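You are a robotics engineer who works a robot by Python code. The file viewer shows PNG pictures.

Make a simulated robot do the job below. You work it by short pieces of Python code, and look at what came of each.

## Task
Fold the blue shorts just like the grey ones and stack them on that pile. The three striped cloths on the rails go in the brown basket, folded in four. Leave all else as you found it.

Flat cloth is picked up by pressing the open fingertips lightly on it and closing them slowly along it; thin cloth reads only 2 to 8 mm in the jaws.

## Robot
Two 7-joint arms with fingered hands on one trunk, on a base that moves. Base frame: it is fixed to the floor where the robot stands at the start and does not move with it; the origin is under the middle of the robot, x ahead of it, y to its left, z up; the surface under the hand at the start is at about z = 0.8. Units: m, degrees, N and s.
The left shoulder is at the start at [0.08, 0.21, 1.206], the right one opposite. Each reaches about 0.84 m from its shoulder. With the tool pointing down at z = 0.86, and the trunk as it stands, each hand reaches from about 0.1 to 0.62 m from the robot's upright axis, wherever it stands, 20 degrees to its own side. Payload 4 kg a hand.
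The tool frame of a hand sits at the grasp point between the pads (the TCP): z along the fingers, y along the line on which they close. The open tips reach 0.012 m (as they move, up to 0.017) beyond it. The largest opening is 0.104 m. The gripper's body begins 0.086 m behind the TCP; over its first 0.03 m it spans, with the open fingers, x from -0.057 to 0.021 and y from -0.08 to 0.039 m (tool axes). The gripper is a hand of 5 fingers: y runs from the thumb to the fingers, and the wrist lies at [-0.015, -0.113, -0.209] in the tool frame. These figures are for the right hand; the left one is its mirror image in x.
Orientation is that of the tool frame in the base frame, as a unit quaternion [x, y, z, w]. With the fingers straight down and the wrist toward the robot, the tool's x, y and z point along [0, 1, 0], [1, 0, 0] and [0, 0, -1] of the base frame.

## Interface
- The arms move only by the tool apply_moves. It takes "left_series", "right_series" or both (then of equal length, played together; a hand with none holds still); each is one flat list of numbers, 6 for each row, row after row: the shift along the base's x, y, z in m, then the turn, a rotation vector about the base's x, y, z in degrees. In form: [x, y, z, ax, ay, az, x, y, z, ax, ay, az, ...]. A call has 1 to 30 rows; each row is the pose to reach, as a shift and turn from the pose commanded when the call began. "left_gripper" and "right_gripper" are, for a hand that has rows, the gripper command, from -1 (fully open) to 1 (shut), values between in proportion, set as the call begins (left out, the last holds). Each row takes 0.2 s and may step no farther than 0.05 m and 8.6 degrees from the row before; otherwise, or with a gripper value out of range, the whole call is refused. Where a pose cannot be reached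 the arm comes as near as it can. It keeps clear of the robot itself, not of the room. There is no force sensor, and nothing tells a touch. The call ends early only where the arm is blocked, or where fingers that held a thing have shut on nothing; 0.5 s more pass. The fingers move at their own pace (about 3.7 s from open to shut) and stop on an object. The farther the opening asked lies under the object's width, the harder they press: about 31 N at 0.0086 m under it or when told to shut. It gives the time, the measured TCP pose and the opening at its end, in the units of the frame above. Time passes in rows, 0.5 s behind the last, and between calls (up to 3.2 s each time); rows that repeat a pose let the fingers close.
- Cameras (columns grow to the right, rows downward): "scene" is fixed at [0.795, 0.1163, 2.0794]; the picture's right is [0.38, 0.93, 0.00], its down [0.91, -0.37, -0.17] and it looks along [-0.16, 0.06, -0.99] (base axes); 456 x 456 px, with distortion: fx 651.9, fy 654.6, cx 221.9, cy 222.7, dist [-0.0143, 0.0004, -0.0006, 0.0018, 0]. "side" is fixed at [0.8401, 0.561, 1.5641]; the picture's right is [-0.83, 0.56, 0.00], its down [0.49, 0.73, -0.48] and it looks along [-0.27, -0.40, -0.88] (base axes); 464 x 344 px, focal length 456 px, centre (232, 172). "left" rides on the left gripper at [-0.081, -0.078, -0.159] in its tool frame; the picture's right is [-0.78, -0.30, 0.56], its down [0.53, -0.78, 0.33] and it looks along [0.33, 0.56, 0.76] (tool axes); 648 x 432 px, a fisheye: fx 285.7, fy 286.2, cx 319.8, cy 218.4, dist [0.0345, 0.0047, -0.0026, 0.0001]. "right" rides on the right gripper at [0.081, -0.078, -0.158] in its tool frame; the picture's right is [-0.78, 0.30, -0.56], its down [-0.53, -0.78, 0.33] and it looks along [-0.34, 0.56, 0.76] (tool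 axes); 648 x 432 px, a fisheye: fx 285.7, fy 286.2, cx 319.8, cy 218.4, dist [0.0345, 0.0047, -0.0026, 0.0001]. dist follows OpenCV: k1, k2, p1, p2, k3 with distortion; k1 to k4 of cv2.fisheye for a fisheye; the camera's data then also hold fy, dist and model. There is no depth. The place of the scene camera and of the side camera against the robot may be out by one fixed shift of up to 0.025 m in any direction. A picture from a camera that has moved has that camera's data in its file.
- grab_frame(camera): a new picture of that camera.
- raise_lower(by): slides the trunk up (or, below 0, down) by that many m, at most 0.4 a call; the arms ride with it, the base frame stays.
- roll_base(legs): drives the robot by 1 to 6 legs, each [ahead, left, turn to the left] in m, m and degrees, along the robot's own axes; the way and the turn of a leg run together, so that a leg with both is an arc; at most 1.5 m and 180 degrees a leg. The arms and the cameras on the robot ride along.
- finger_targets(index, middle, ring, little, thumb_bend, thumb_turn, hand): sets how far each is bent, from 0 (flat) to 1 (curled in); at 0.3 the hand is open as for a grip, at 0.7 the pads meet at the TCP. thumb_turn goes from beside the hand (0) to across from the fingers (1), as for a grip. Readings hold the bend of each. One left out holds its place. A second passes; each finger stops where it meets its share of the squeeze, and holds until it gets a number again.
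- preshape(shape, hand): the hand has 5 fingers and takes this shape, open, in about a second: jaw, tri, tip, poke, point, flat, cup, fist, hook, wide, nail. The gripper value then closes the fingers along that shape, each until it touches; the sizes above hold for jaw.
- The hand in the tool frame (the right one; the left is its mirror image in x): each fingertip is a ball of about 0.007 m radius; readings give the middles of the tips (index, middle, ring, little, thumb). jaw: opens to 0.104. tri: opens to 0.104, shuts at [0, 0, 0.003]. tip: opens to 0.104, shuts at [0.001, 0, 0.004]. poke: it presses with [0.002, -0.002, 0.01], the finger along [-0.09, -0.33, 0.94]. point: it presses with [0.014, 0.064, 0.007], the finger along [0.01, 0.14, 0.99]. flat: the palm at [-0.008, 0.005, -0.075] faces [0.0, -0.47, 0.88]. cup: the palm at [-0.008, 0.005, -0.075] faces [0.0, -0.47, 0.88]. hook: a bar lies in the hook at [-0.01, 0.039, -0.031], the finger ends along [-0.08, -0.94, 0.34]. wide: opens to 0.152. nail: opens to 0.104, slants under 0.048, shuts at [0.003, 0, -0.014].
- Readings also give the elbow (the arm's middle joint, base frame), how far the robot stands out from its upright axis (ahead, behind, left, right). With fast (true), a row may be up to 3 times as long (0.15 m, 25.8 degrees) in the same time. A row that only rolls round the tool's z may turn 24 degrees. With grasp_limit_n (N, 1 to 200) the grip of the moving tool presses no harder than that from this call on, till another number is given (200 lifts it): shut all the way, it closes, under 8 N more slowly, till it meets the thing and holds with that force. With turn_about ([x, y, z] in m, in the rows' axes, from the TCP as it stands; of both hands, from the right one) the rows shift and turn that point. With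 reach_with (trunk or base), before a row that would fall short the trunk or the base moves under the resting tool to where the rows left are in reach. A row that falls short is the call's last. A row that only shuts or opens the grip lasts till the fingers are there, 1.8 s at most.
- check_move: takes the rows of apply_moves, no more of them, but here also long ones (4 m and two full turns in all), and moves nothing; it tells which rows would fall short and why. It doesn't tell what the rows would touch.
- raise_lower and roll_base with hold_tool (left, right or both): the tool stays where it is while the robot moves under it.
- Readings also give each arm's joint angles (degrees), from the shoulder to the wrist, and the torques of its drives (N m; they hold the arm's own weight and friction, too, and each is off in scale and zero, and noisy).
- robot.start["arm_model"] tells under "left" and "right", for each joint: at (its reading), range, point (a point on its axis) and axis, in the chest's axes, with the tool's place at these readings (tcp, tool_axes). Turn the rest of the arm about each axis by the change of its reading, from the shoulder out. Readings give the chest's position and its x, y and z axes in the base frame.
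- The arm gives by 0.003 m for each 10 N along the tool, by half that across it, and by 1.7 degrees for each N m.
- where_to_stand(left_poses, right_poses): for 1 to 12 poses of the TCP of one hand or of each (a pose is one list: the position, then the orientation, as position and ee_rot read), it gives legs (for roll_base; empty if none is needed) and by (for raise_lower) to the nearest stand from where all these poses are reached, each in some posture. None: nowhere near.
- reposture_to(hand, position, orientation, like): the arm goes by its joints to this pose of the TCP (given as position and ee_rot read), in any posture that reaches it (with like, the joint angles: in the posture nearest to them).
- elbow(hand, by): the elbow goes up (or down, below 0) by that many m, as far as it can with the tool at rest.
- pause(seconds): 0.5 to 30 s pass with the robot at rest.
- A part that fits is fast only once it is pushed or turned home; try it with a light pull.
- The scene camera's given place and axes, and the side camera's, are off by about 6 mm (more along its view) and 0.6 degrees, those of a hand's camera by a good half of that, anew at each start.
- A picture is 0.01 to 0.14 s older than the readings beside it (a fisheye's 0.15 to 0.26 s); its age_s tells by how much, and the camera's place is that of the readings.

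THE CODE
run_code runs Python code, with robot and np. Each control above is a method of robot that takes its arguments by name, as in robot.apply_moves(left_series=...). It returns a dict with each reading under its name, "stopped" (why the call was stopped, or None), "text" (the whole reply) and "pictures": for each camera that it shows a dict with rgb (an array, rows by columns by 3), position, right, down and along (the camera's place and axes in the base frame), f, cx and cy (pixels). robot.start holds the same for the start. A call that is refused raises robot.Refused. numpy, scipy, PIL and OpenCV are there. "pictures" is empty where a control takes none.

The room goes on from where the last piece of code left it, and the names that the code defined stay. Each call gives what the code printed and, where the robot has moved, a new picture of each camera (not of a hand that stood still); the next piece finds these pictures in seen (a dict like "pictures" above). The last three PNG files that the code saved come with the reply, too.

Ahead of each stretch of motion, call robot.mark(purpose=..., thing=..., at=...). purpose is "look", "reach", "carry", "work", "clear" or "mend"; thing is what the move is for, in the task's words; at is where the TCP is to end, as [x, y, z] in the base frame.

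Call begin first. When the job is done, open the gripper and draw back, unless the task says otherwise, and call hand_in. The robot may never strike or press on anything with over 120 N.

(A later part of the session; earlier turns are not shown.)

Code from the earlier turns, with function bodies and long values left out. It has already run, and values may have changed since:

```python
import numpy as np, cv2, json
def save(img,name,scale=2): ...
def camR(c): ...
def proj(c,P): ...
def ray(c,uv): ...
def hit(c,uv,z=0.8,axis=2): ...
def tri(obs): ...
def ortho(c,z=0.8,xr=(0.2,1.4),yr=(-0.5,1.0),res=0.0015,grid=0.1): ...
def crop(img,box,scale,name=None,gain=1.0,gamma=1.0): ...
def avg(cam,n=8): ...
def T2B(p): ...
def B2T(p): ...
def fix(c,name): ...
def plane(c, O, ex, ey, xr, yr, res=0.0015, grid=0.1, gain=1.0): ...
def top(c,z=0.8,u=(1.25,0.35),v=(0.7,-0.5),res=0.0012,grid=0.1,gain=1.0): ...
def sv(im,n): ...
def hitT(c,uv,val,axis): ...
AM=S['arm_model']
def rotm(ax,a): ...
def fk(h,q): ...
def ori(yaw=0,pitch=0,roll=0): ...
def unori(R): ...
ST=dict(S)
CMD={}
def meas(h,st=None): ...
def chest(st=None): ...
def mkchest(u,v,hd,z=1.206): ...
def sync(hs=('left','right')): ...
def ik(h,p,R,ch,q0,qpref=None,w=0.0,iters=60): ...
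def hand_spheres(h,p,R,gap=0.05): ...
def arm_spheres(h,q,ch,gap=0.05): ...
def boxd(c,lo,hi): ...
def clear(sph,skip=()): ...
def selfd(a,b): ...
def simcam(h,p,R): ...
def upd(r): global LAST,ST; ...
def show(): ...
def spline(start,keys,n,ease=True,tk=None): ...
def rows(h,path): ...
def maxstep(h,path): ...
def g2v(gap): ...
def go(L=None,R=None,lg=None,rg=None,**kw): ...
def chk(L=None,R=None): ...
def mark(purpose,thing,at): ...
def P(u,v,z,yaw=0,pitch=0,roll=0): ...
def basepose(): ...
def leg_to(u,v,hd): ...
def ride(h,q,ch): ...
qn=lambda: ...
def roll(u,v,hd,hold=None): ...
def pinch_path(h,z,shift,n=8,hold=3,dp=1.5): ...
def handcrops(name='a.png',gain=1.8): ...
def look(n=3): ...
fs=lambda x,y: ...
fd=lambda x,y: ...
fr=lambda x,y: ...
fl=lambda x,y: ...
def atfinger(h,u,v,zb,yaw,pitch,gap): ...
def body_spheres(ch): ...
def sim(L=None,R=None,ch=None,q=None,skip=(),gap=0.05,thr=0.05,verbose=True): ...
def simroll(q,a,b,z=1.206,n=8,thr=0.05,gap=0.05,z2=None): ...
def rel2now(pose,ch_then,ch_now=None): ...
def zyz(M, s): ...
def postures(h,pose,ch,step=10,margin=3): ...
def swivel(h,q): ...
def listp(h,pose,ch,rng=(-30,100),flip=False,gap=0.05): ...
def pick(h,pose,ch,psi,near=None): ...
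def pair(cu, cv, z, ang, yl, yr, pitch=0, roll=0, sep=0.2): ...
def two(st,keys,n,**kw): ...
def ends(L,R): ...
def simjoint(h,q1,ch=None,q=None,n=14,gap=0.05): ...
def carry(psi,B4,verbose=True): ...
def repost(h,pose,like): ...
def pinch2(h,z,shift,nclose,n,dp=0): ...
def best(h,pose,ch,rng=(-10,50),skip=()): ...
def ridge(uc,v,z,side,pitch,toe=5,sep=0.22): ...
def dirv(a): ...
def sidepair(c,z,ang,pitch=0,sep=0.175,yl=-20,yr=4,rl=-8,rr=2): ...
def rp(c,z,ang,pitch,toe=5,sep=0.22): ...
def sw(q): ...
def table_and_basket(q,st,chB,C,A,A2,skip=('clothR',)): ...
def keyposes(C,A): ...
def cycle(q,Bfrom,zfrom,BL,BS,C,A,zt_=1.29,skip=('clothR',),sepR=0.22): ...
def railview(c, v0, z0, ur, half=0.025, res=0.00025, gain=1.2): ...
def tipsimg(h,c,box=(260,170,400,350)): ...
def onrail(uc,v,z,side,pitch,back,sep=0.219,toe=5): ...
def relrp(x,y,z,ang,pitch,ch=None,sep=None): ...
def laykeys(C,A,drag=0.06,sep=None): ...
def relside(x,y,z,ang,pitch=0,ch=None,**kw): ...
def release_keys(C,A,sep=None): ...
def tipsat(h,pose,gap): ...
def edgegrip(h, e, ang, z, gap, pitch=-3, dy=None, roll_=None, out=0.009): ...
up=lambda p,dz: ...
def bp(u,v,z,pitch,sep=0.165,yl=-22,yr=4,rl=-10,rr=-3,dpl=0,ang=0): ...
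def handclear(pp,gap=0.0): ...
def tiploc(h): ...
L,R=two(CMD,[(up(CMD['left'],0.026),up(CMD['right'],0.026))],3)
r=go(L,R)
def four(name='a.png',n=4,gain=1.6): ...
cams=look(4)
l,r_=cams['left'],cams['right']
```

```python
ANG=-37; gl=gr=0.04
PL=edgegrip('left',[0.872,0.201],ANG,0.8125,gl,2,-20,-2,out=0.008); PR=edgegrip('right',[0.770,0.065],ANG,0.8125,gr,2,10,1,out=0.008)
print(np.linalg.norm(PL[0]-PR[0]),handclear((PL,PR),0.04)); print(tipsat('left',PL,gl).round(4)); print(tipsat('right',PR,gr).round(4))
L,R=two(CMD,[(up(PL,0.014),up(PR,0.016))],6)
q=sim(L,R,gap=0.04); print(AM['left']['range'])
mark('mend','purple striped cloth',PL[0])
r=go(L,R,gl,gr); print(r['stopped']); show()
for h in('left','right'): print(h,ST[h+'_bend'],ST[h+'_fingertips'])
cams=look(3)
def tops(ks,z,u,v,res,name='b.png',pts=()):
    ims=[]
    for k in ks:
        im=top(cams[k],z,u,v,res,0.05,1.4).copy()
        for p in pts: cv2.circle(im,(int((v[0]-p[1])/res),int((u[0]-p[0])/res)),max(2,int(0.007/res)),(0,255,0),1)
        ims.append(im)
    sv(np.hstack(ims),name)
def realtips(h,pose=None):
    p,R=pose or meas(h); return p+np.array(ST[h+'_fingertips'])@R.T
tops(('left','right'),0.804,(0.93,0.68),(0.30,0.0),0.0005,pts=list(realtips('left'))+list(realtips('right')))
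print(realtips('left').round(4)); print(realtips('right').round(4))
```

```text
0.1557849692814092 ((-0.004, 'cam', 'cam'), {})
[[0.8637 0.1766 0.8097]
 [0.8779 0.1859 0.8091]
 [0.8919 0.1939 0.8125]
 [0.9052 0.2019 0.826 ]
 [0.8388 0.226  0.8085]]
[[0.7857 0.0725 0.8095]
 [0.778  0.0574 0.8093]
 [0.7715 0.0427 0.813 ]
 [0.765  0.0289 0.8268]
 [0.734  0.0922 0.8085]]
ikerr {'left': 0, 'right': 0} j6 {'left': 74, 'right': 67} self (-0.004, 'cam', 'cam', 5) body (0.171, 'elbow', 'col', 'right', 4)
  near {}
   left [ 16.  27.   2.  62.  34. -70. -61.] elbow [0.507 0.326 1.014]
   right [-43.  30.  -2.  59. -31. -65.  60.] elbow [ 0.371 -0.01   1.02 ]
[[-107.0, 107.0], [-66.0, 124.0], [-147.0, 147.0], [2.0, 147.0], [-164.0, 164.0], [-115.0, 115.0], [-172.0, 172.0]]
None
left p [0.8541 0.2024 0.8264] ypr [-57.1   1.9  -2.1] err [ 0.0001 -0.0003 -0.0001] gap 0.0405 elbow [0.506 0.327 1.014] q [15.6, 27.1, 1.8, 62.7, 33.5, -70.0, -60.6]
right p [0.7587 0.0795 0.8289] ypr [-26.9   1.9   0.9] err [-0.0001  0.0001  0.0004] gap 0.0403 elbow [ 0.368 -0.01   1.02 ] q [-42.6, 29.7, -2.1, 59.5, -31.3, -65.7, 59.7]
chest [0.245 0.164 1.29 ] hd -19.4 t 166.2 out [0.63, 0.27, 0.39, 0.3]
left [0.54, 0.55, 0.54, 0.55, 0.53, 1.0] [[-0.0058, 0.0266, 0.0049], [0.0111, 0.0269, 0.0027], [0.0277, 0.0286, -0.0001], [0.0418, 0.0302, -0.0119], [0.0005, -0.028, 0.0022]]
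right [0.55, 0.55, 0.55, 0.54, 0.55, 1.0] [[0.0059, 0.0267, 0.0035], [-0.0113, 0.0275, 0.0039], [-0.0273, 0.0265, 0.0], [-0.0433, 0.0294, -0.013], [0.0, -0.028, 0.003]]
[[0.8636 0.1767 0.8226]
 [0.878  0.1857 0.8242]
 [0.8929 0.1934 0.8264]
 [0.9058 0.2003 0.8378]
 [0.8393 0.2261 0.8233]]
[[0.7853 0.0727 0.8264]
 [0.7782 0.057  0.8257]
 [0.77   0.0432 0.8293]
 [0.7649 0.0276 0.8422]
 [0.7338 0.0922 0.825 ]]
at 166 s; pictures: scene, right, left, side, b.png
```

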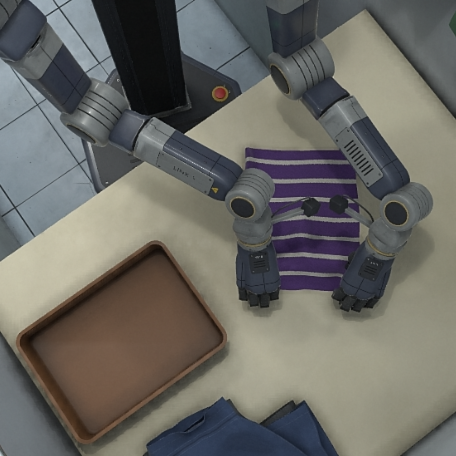

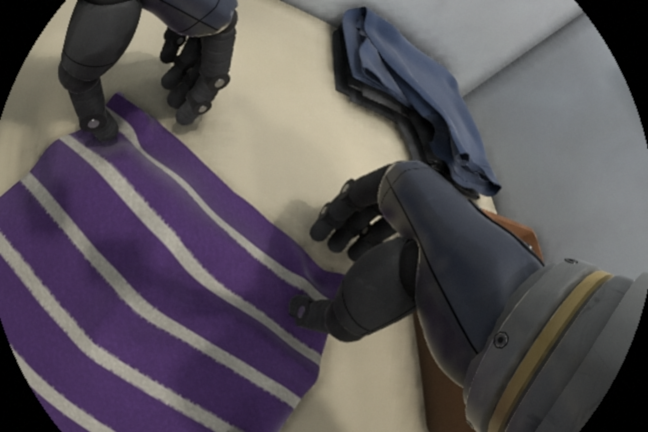

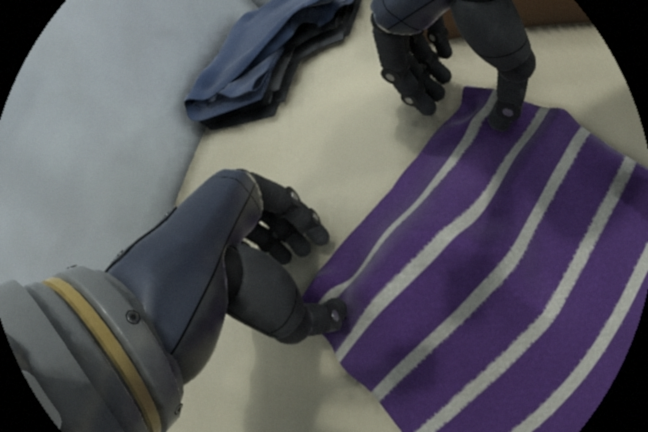

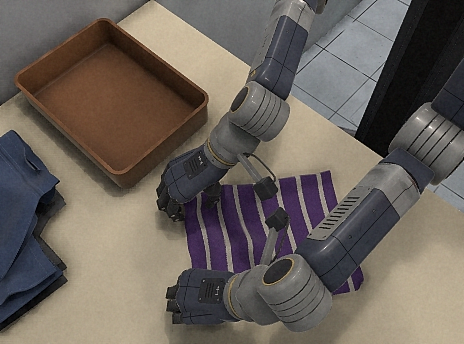

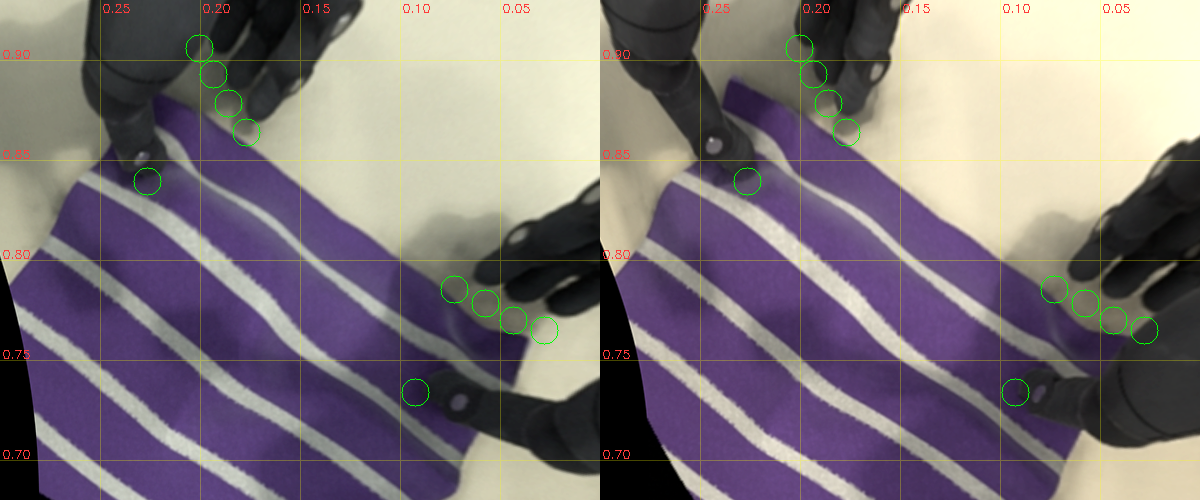

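```python
n_=dirv(ANG); t2=dirv(ANG+90)
pl=CMD['left'][0][:2]+0.003*n_; pr=CMD['right'][0][:2]+0.006*n_-0.007*t2
PL=P(pl[0],pl[1],0.8098,-57,0.5,-2); PR=P(pr[0],pr[1],0.8098,-27,0.5,1)
L,R=two(CMD,[(PL,PR)],3)
r=go(L,R); print(r['stopped']); show()
print(realtips('left').round(4)); print(realtips('right').round(4))
L=pinch2('left',0.8105,0.018,7,9,dp=6); R=pinch2('right',0.8105,0.018,7,9,dp=6)
r=go(L,R,0,0); print(r['stopped']); show()
four()
for h in('left','right'): print(h,ST[h+'_bend'],ST[h+'_fingertips'])
```

```text
None
left p [0.8569 0.2006 0.8126] ypr [-57.    0.7  -1.6] err [ 0.0005 -0.0003  0.0028] gap 0.0403 elbow [0.509 0.325 1.016] q [15.0, 28.0, 1.4, 59.1, 32.6, -67.5, -60.9]
right p [0.7592 0.0713 0.8128] ypr [-26.8   0.4   1.1] err [-0.0001  0.001   0.003 ] gap 0.0408 elbow [ 0.37  -0.013  1.02 ] q [-41.2, 29.8, -1.5, 56.7, -30.0, -63.1, 58.8]
chest [0.244 0.164 1.29 ] hd -19.3 t 167.3 out [0.64, 0.27, 0.38, 0.3]
[[0.8664 0.175  0.8082]
 [0.8814 0.1833 0.809 ]
 [0.8957 0.1917 0.8123]
 [0.9086 0.1983 0.8237]
 [0.8411 0.2252 0.8092]]
[[0.7858 0.0645 0.8096]
 [0.7787 0.0488 0.8089]
 [0.7706 0.0349 0.8125]
 [0.7657 0.0192 0.8252]
 [0.7348 0.0848 0.8098]]
None
left p [0.8473 0.2152 0.8122] ypr [-57.1   6.6  -2. ] err [ 0.0007 -0.0008  0.0017] gap 0.0 elbow [0.489 0.331 1.008] q [17.9, 23.8, 3.8, 62.4, 39.3, -67.7, -68.2]
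right p [0.7445 0.0793 0.8146] ypr [-26.8   6.4   1.2] err [0.0012 0.0009 0.0041] gap 0.0 elbow [ 0.347 -0.017  1.01 ] q [-43.8, 24.9, -3.8, 61.5, -36.7, -62.7, 65.9]
chest [0.244 0.164 1.29 ] hd -19.3 t 169.6 out [0.6, 0.27, 0.41, 0.3]
left [0.71, 0.71, 0.72, 0.72, 0.72, 1.0] [[-0.0073, -0.0019, 0.0034], [0.0097, 0.0023, 0.0026], [0.0282, -0.0013, 0.0], [0.0424, 0.0025, -0.0111], [0.0002, 0.0, 0.0005]]
right [0.69, 0.7, 0.71, 0.72, 0.7, 1.0] [[0.0052, 0.0051, 0.0047], [-0.0107, 0.0033, 0.0057], [-0.0267, 0.0003, 0.0008], [-0.0429, 0.0015, -0.0116], [0.0004, -0.0109, 0.0035]]
at 170 s; pictures: scene, right, left, side, a.png
```

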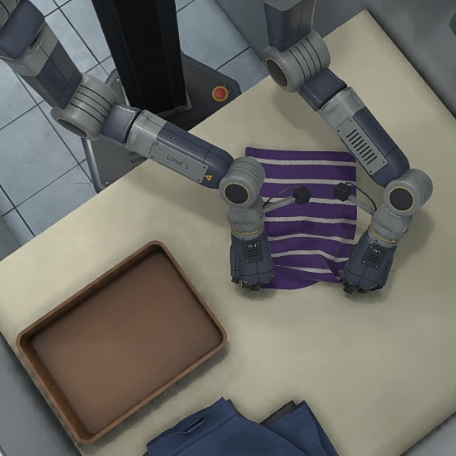

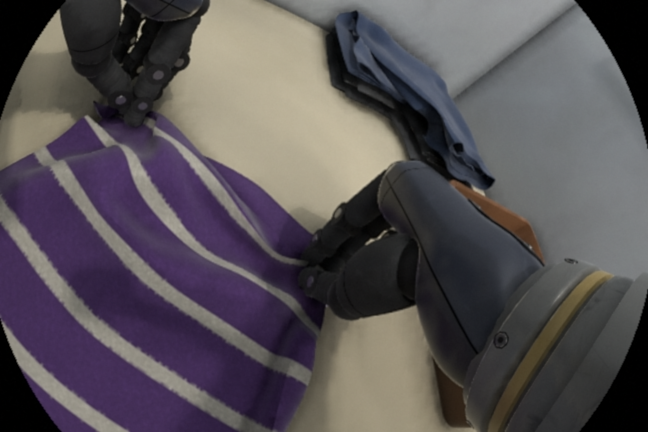

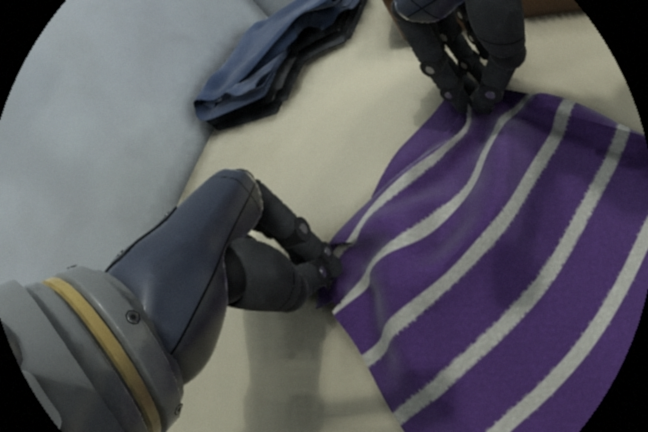

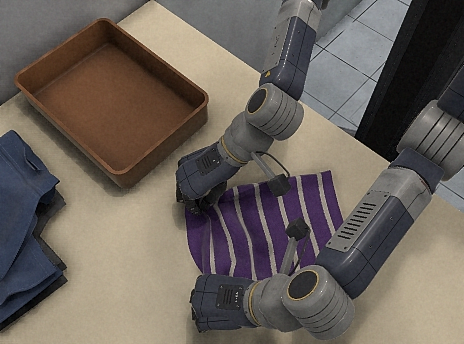

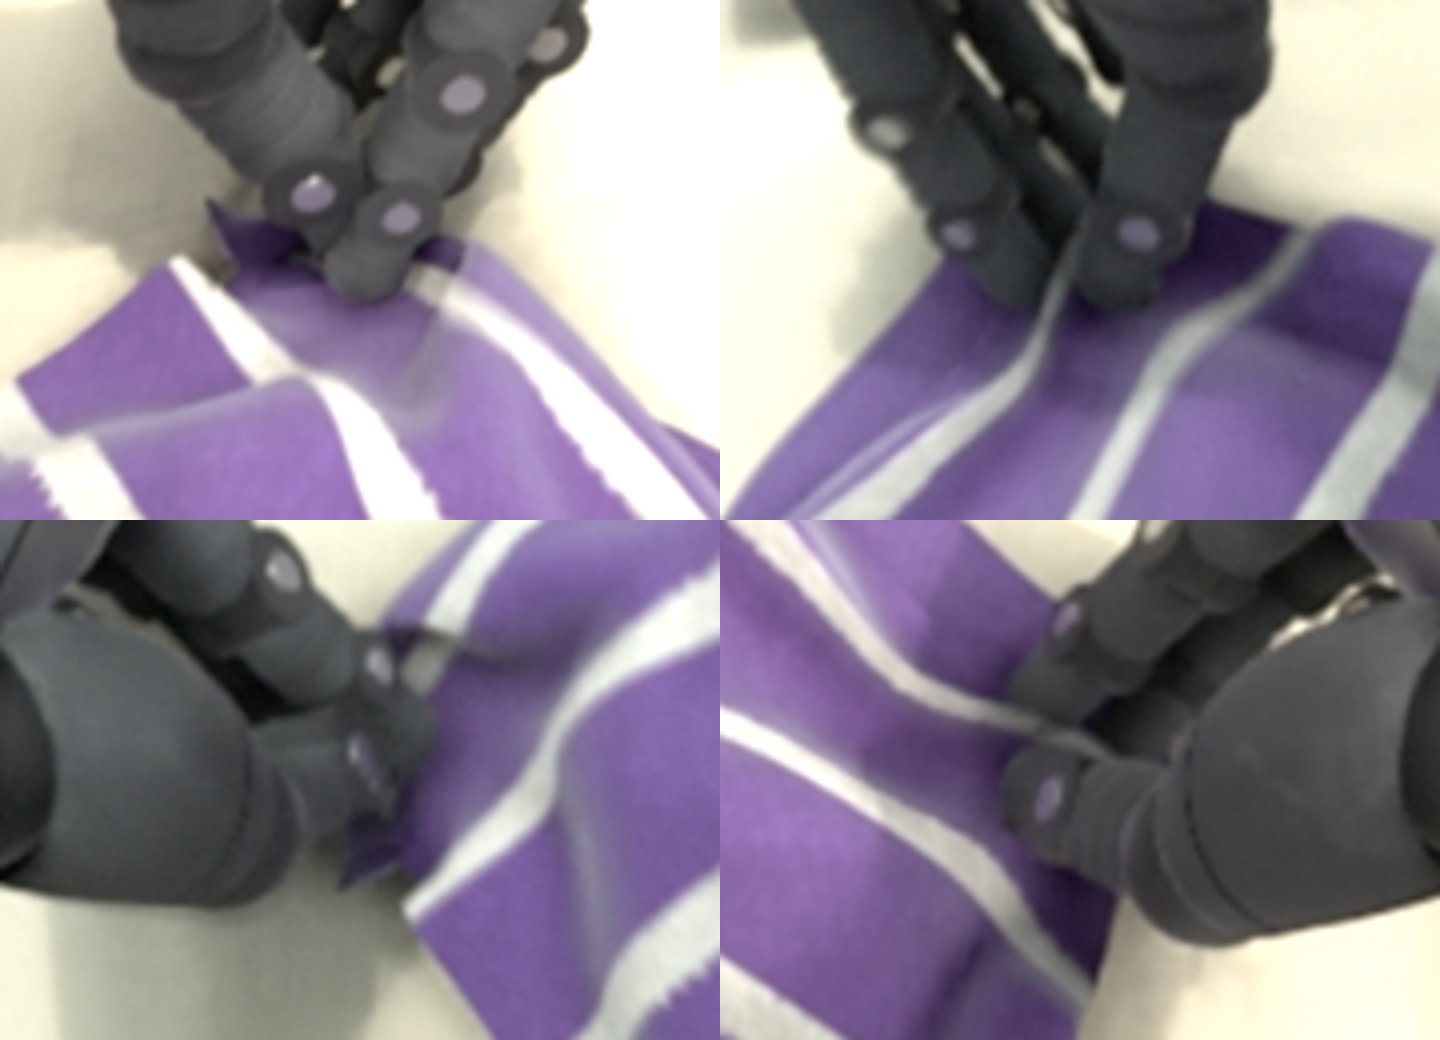

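```python
mark('carry','purple striped cloth',CMD['left'][0]+[0,0,0.03])
L,R=two(CMD,[(up(CMD['left'],0.03),up(CMD['right'],0.03))],3)
r=go(L,R); print(r['stopped']); show()
four()
for h in('left','right'): print(h,ST[h+'_bend'],ST[h+'_fingertips'])
cams=look(3); tops(('left','right','side'),0.804,(0.93,0.66),(0.30,0.0),0.0006)
```

```text
None
left p [0.8459 0.2154 0.8407] ypr [-57.1   6.5  -2.1] err [-0.0007 -0.0006  0.0002] gap 0.0 elbow [0.489 0.331 1.007] q [17.9, 23.7, 3.6, 68.1, 38.0, -72.0, -64.4]
right p [0.7433 0.0787 0.8409] ypr [-27.    6.3   1.1] err [-0.      0.0002  0.0004] gap 0.0 elbow [ 0.347 -0.017  1.01 ] q [-43.9, 24.9, -3.7, 66.5, -35.3, -67.0, 62.4]
chest [0.245 0.164 1.29 ] hd -19.4 t 171.2 out [0.6, 0.27, 0.41, 0.3]
left [0.71, 0.71, 0.72, 0.72, 0.71, 1.0] [[-0.007, -0.0006, 0.0032], [0.009, 0.0028, 0.0032], [0.0282, -0.0013, 0.0], [0.0424, 0.0025, -0.0111], [-0.0002, 0.0008, 0.0004]]
right [0.68, 0.71, 0.72, 0.72, 0.71, 1.0] [[0.0052, 0.0051, 0.0047], [-0.0106, 0.0013, 0.0038], [-0.0262, -0.0004, -0.0003], [-0.0429, 0.0015, -0.0116], [0.0008, -0.0052, 0.0022]]
at 171 s; pictures: scene, right, left, side, a.png, b.png
```

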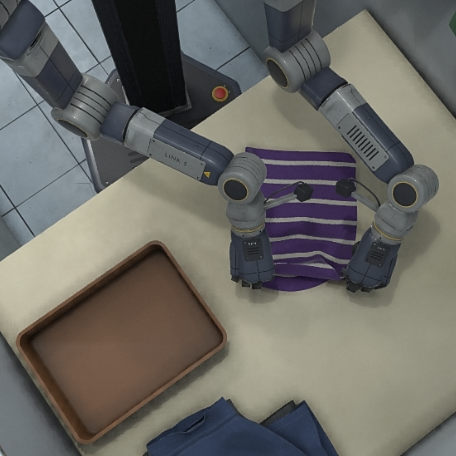

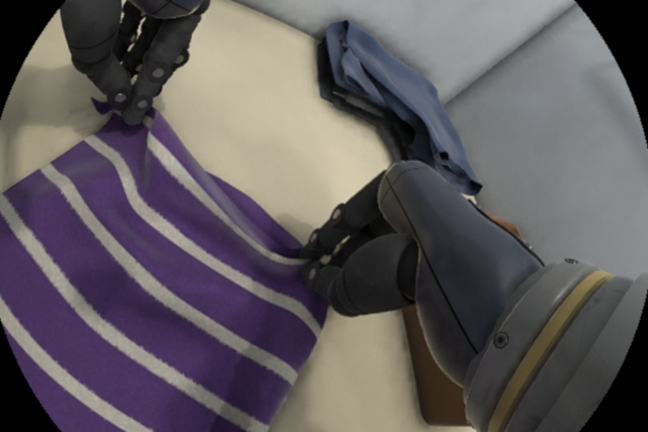

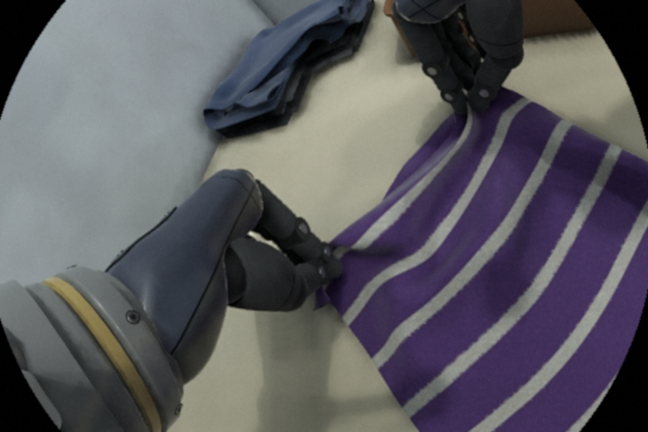

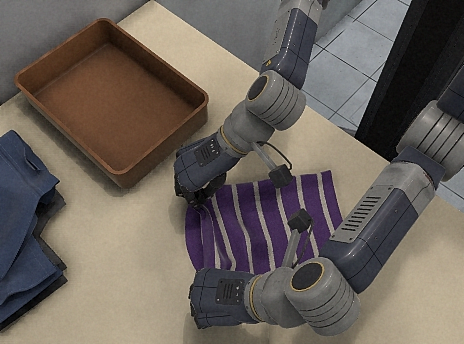

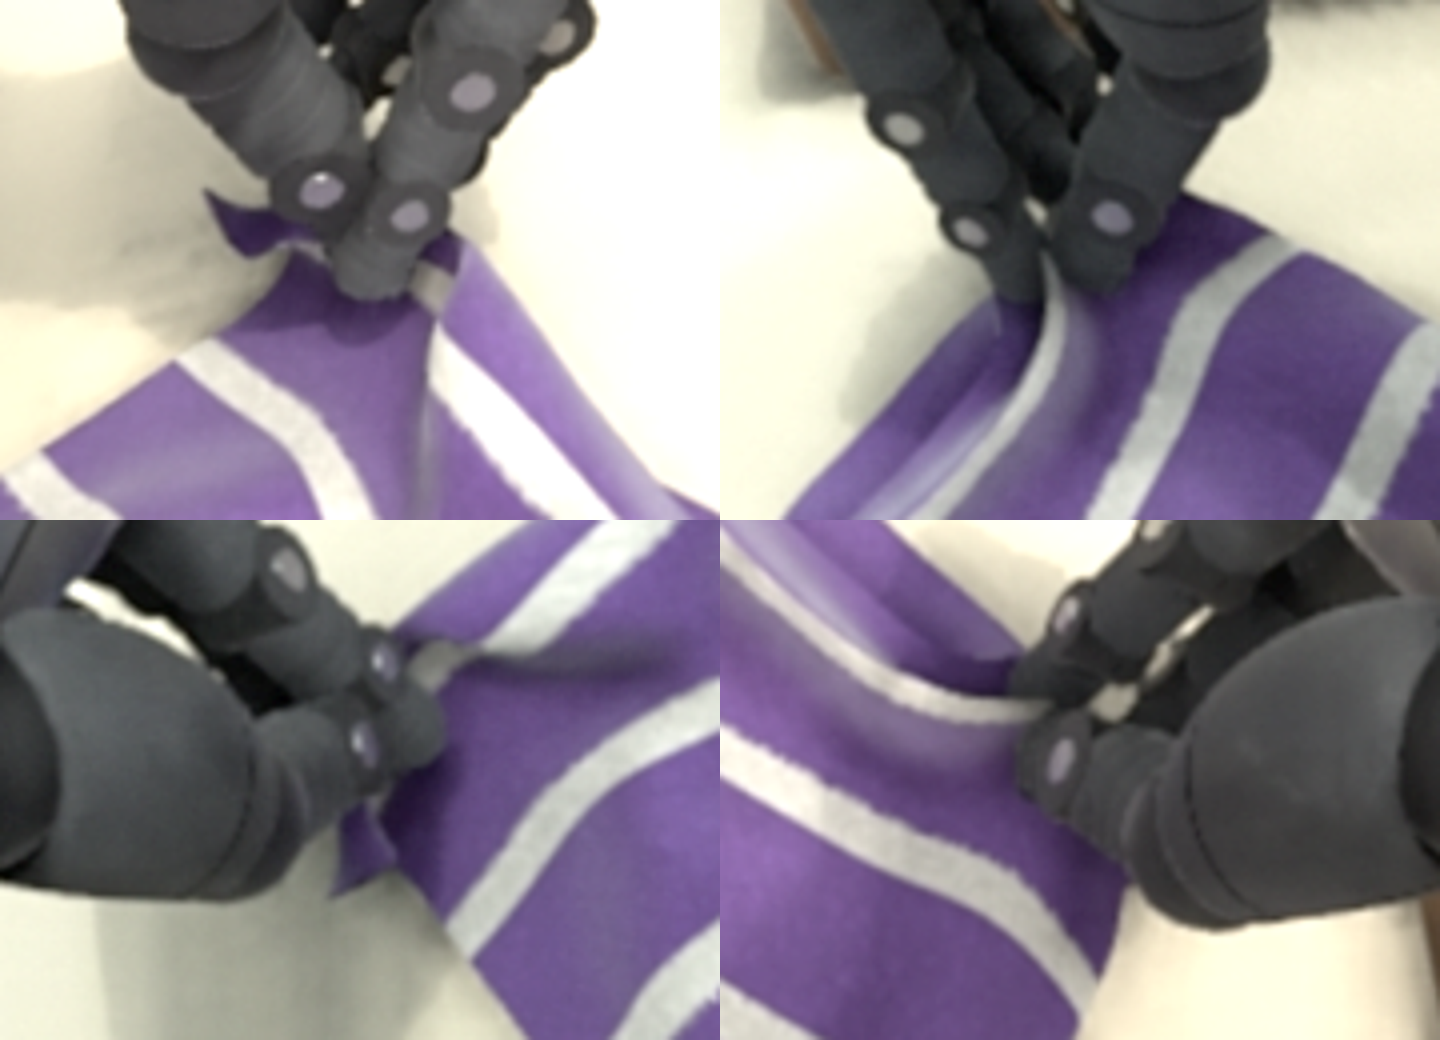

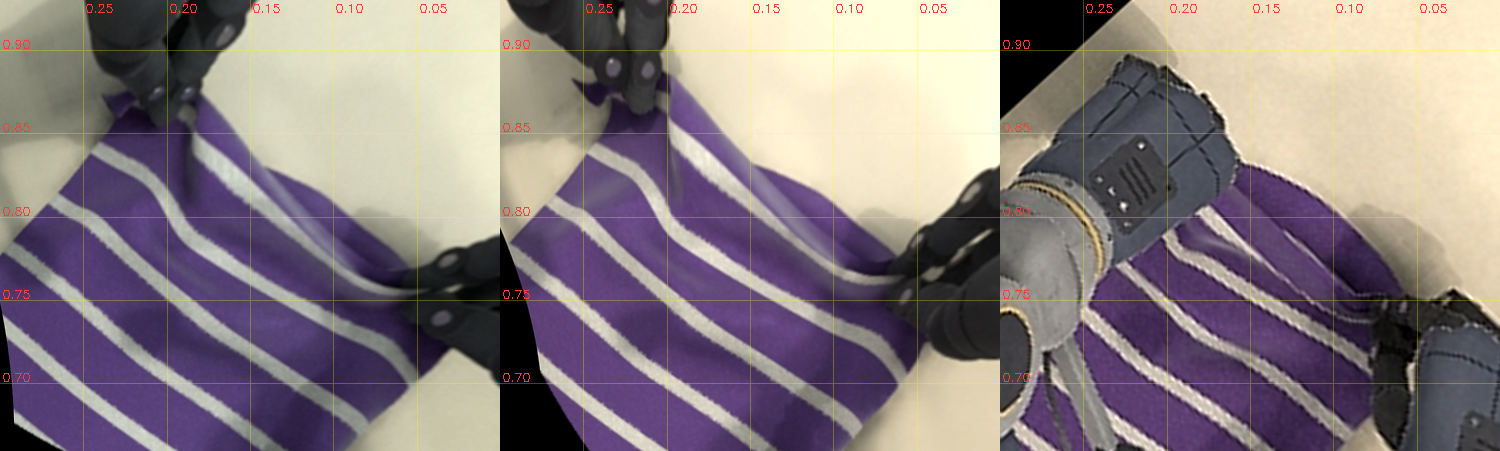

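```python
sh=np.r_[-0.012*n_,0.055]
L,R=two(CMD,[((CMD['left'][0]+sh,CMD['left'][1]),(CMD['right'][0]+sh,CMD['right'][1]))],3)
r=go(L,R); print(r['stopped']); show()
cams=look(4)
sv(np.hstack([np.array(crop(cams['side']['rgb'],(140,150,330,340),4,None,1.3,0.8)),np.array(crop(cams['scene']['rgb'],(220,140,410,330),4,None,1.3,0.8))]),'b.png')
four()
```

```text
None
left p [0.8369 0.2224 0.8959] ypr [-57.    6.5  -2.1] err [-0.0001 -0.0008  0.0004] gap 0.0 elbow [0.49  0.333 1.008] q [18.8, 23.9, 3.6, 78.5, 36.8, -80.9, -58.4]
right p [0.7332 0.086  0.8962] ypr [-27.    6.3   1.1] err [-0.0006  0.0004  0.0007] gap 0.0 elbow [ 0.35  -0.014  1.011] q [-45.1, 25.8, -3.9, 76.1, -33.8, -76.4, 57.5]
chest [0.245 0.164 1.29 ] hd -19.4 t 172.1 out [0.59, 0.27, 0.41, 0.3]
at 172 s; pictures: scene, right, left, side, b.png, a.png
```

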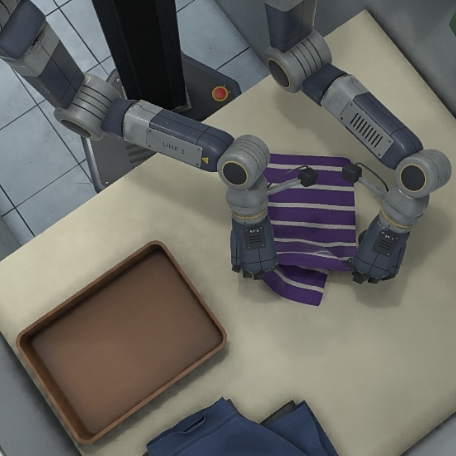

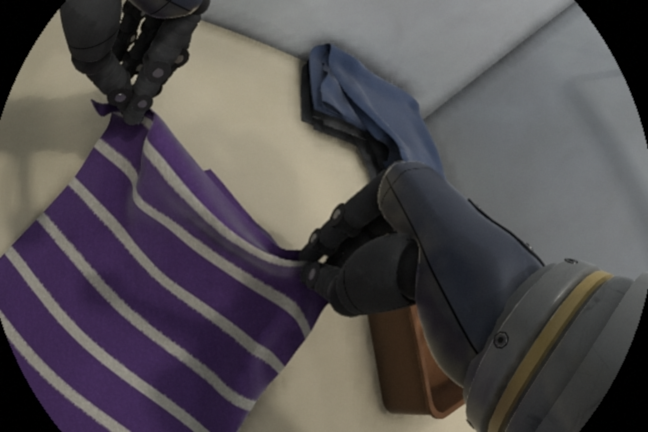

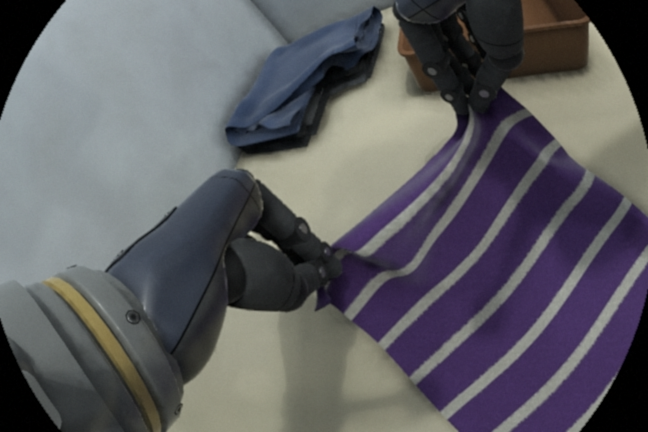

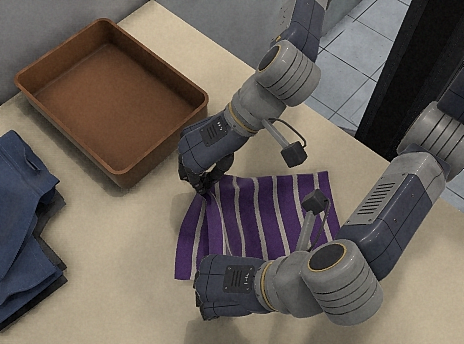

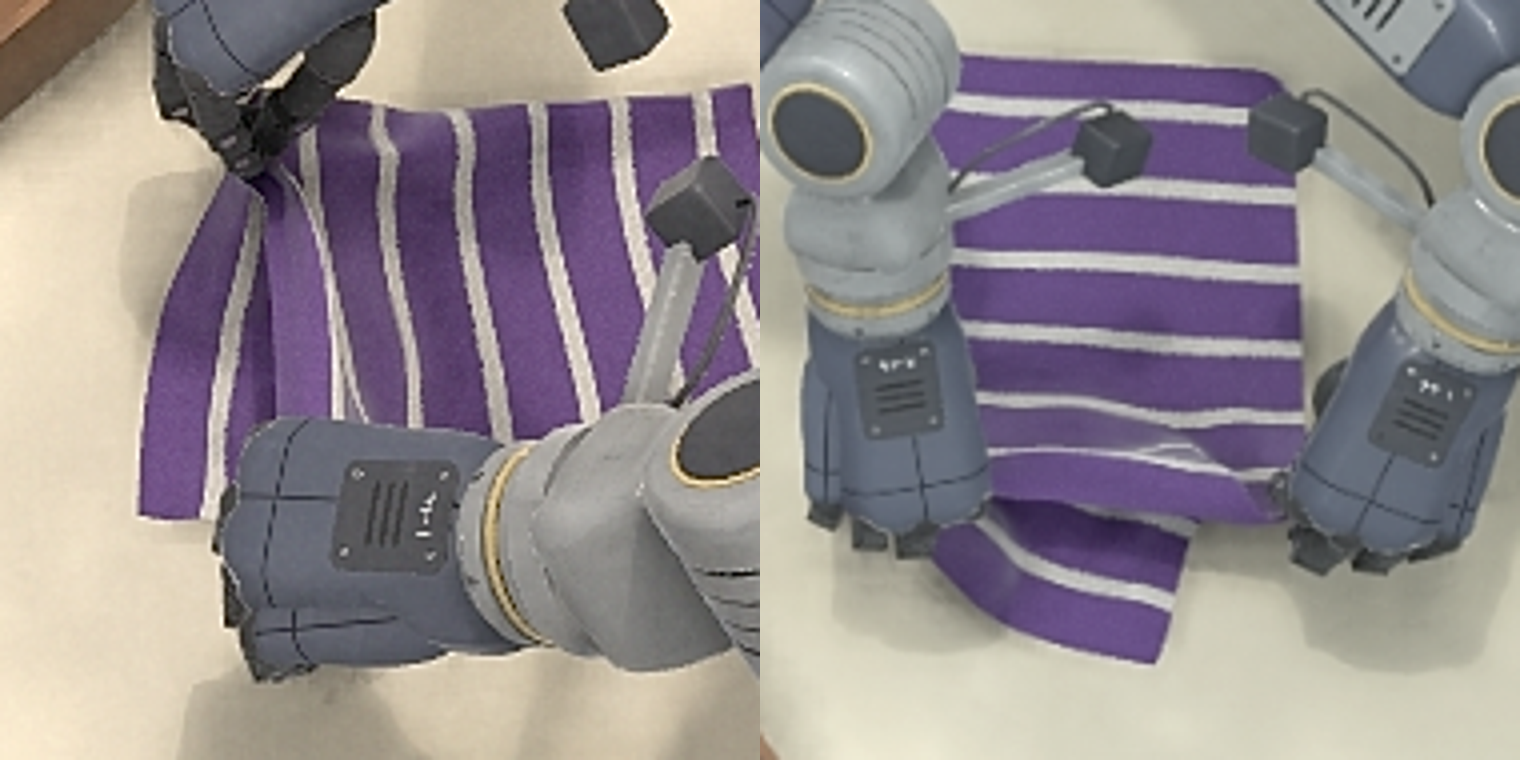

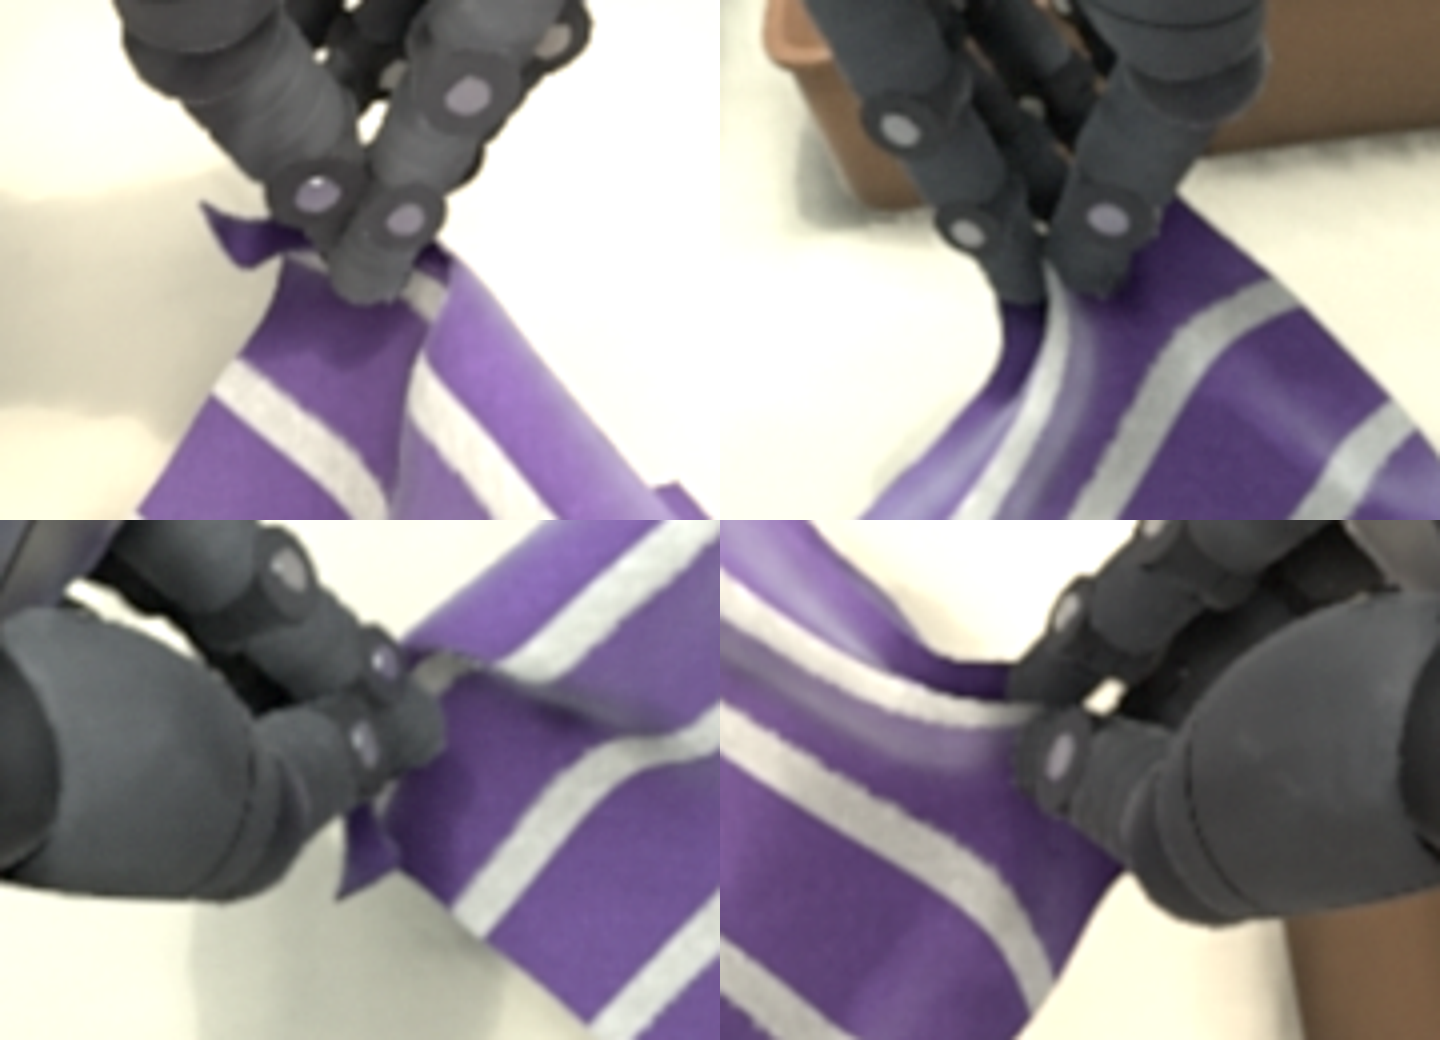

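```python
sc,sd=cams['scene'],cams['side']
p,e=tri([(sc,(319.5,305.5)),(sd,(174.5,279))]); print('lower corner',B2T(p).round(3),e, hitT(sc,(319.5,305.5),0.803,2), hitT(sd,(174.5,279),0.803,2))
for a,b in [((322.5,291),(191,279.5)),((290,299),(176,245)),((276,292),(183,222))]:
    p,e=tri([(sc,a),(sd,b)]); print(B2T(p).round(3),e)
tops(('scene','side'),0.803,(0.95,0.5),(0.42,-0.02),0.0007)
```

```text
lower corner [0.867 0.138 0.801] [0.0004, 0.0004] [0.86756414 0.13728772 0.803     ] [0.86715255 0.13842629 0.803     ]
[0.849 0.159 0.802] [0.0, 0.0]
[0.824 0.098 0.806] [0.0002, 0.0002]
[0.794 0.083 0.829] [0.0034, 0.0034]
at 172 s; pictures: b.png
```

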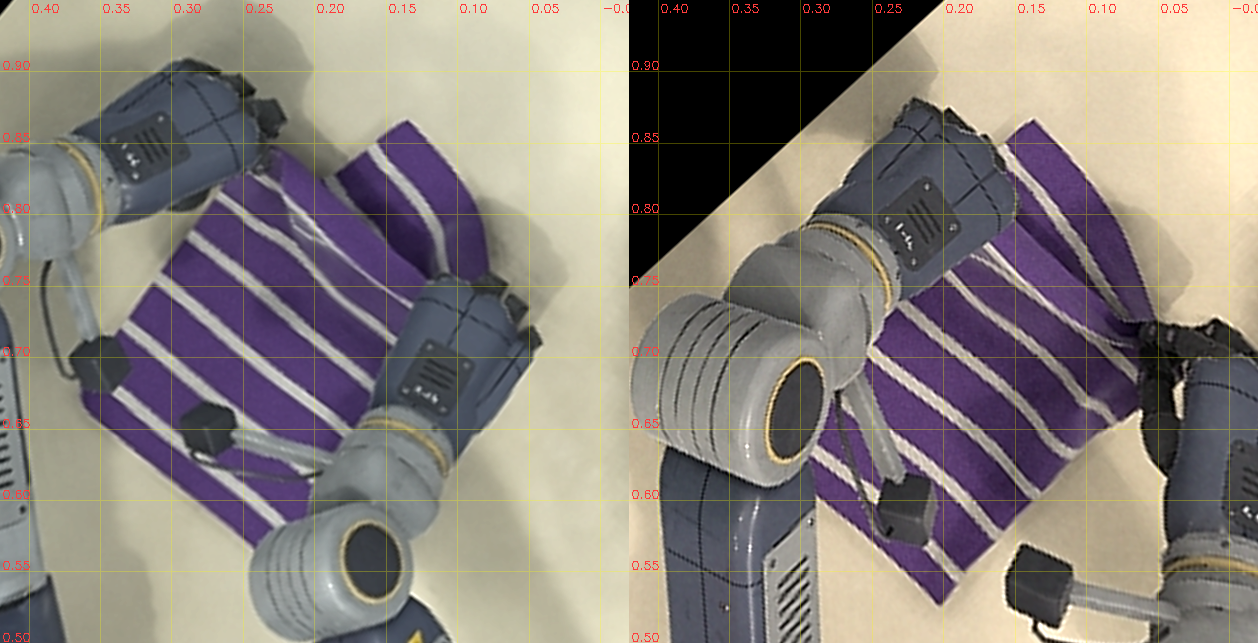

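```python
mark('mend','purple striped cloth',[0.744,0.068,0.822])
kL=P(0.832,0.208,0.868,-57,6.5,-2); kR=P(0.744,0.068,0.822,-27,6.5,1)
L,R=two(CMD,[(kL,kR)],5); print(handclear((kL,kR)))
r=go(L,R); print(r['stopped']); show()
cams=look(4); tops(('scene','side'),0.803,(0.95,0.5),(0.42,-0.02),0.0007)
```

```text
((0.029, 'cam', 'cam'), {})
None
left p [0.8321 0.2075 0.8678] ypr [-57.1   6.5  -2.1] err [ 0.0001 -0.0005 -0.0002] gap 0.0 elbow [0.48  0.33  1.004] q [17.1, 21.8, 3.0, 75.7, 37.0, -75.7, -59.6]
right p [0.7441 0.0685 0.8232] ypr [-27.    6.3   1.1] err [0.0001 0.0005 0.0012] gap 0.0 elbow [ 0.344 -0.022  1.008] q [-42.5, 23.9, -3.7, 64.4, -35.8, -63.7, 63.3]
chest [0.245 0.164 1.29 ] hd -19.4 t 173.6 out [0.59, 0.27, 0.4, 0.3]
at 174 s; pictures: scene, right, left, side, b.png
```

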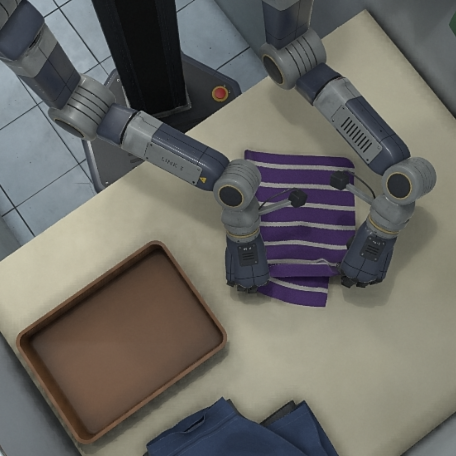

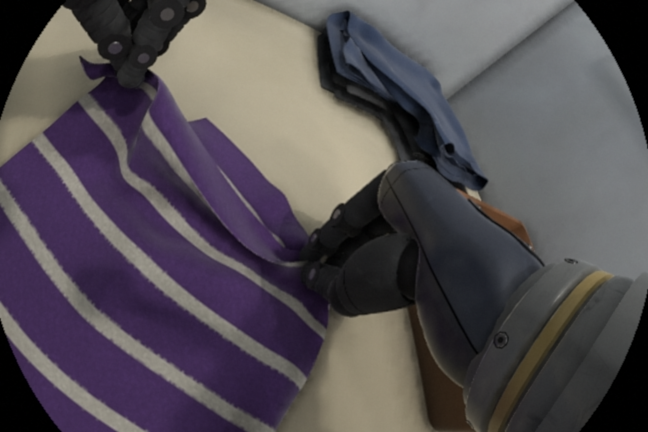

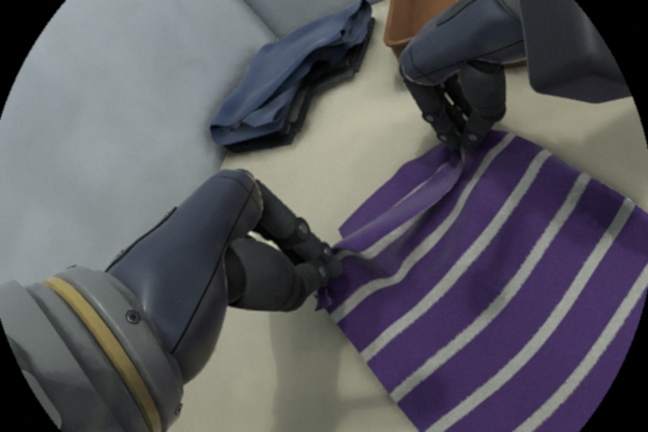

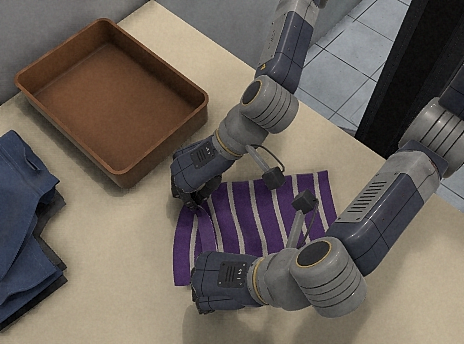

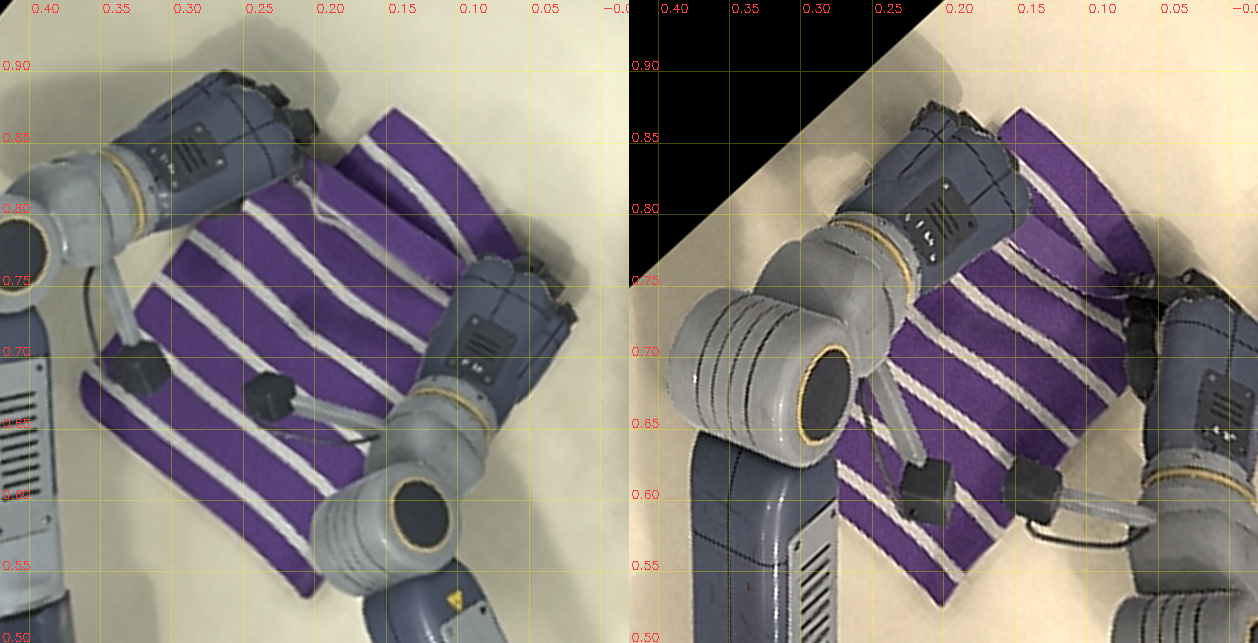

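```python
kL=P(0.826,0.160,0.838,-60,8,-3); kR=P(0.716,0.036,0.826,-27,8,1)
print(np.linalg.norm(kL[0]-kR[0]),handclear((kL,kR)))
L,R=two(CMD,[(kL,kR)],5); q=sim(L,R,gap=0)
mark('mend','purple striped cloth',kL[0])
r=go(L,R); print(r['stopped']); show()
cams=look(4); tops(('right','left','side'),0.803,(0.93,0.62),(0.3,-0.02),0.00065)
four()
```

```text
0.16619265928433782 ((0.024, 'cam', 'cam'), {'rbL': (0.014, 'fing')})
ikerr {'left': 0, 'right': 0} j6 {'left': 74, 'right': 63} self (0.023, 'cam', 'cam', 2) body (0.145, 'elbow', 'col', 'right', 4)
  near {('right', 'bL'): (0.014, 'fing', 4)}
   left [ 13.  22.   1.  69.  40. -69. -61.] elbow [0.479 0.324 1.004]
   right [-40.  16.  -3.  74. -37. -63.  61.] elbow [ 0.308 -0.039  0.996]
None
left p [0.8263 0.1592 0.8386] ypr [-59.9   7.9  -3.2] err [ 0.0003 -0.0008  0.0006] gap 0.0 elbow [0.478 0.323 1.004] q [12.5, 21.6, 1.4, 69.6, 39.5, -68.8, -60.8]
right p [0.7159 0.0363 0.8265] ypr [-26.9   7.7   0.8] err [-0.0001  0.0003  0.0005] gap 0.0 elbow [ 0.307 -0.039  0.996] q [-40.4, 15.9, -3.4, 74.7, -36.3, -63.6, 60.2]
chest [0.245 0.163 1.29 ] hd -19.3 t 175.1 out [0.6, 0.27, 0.36, 0.3]
at 175 s; pictures: scene, right, left, side, b.png, a.png
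```

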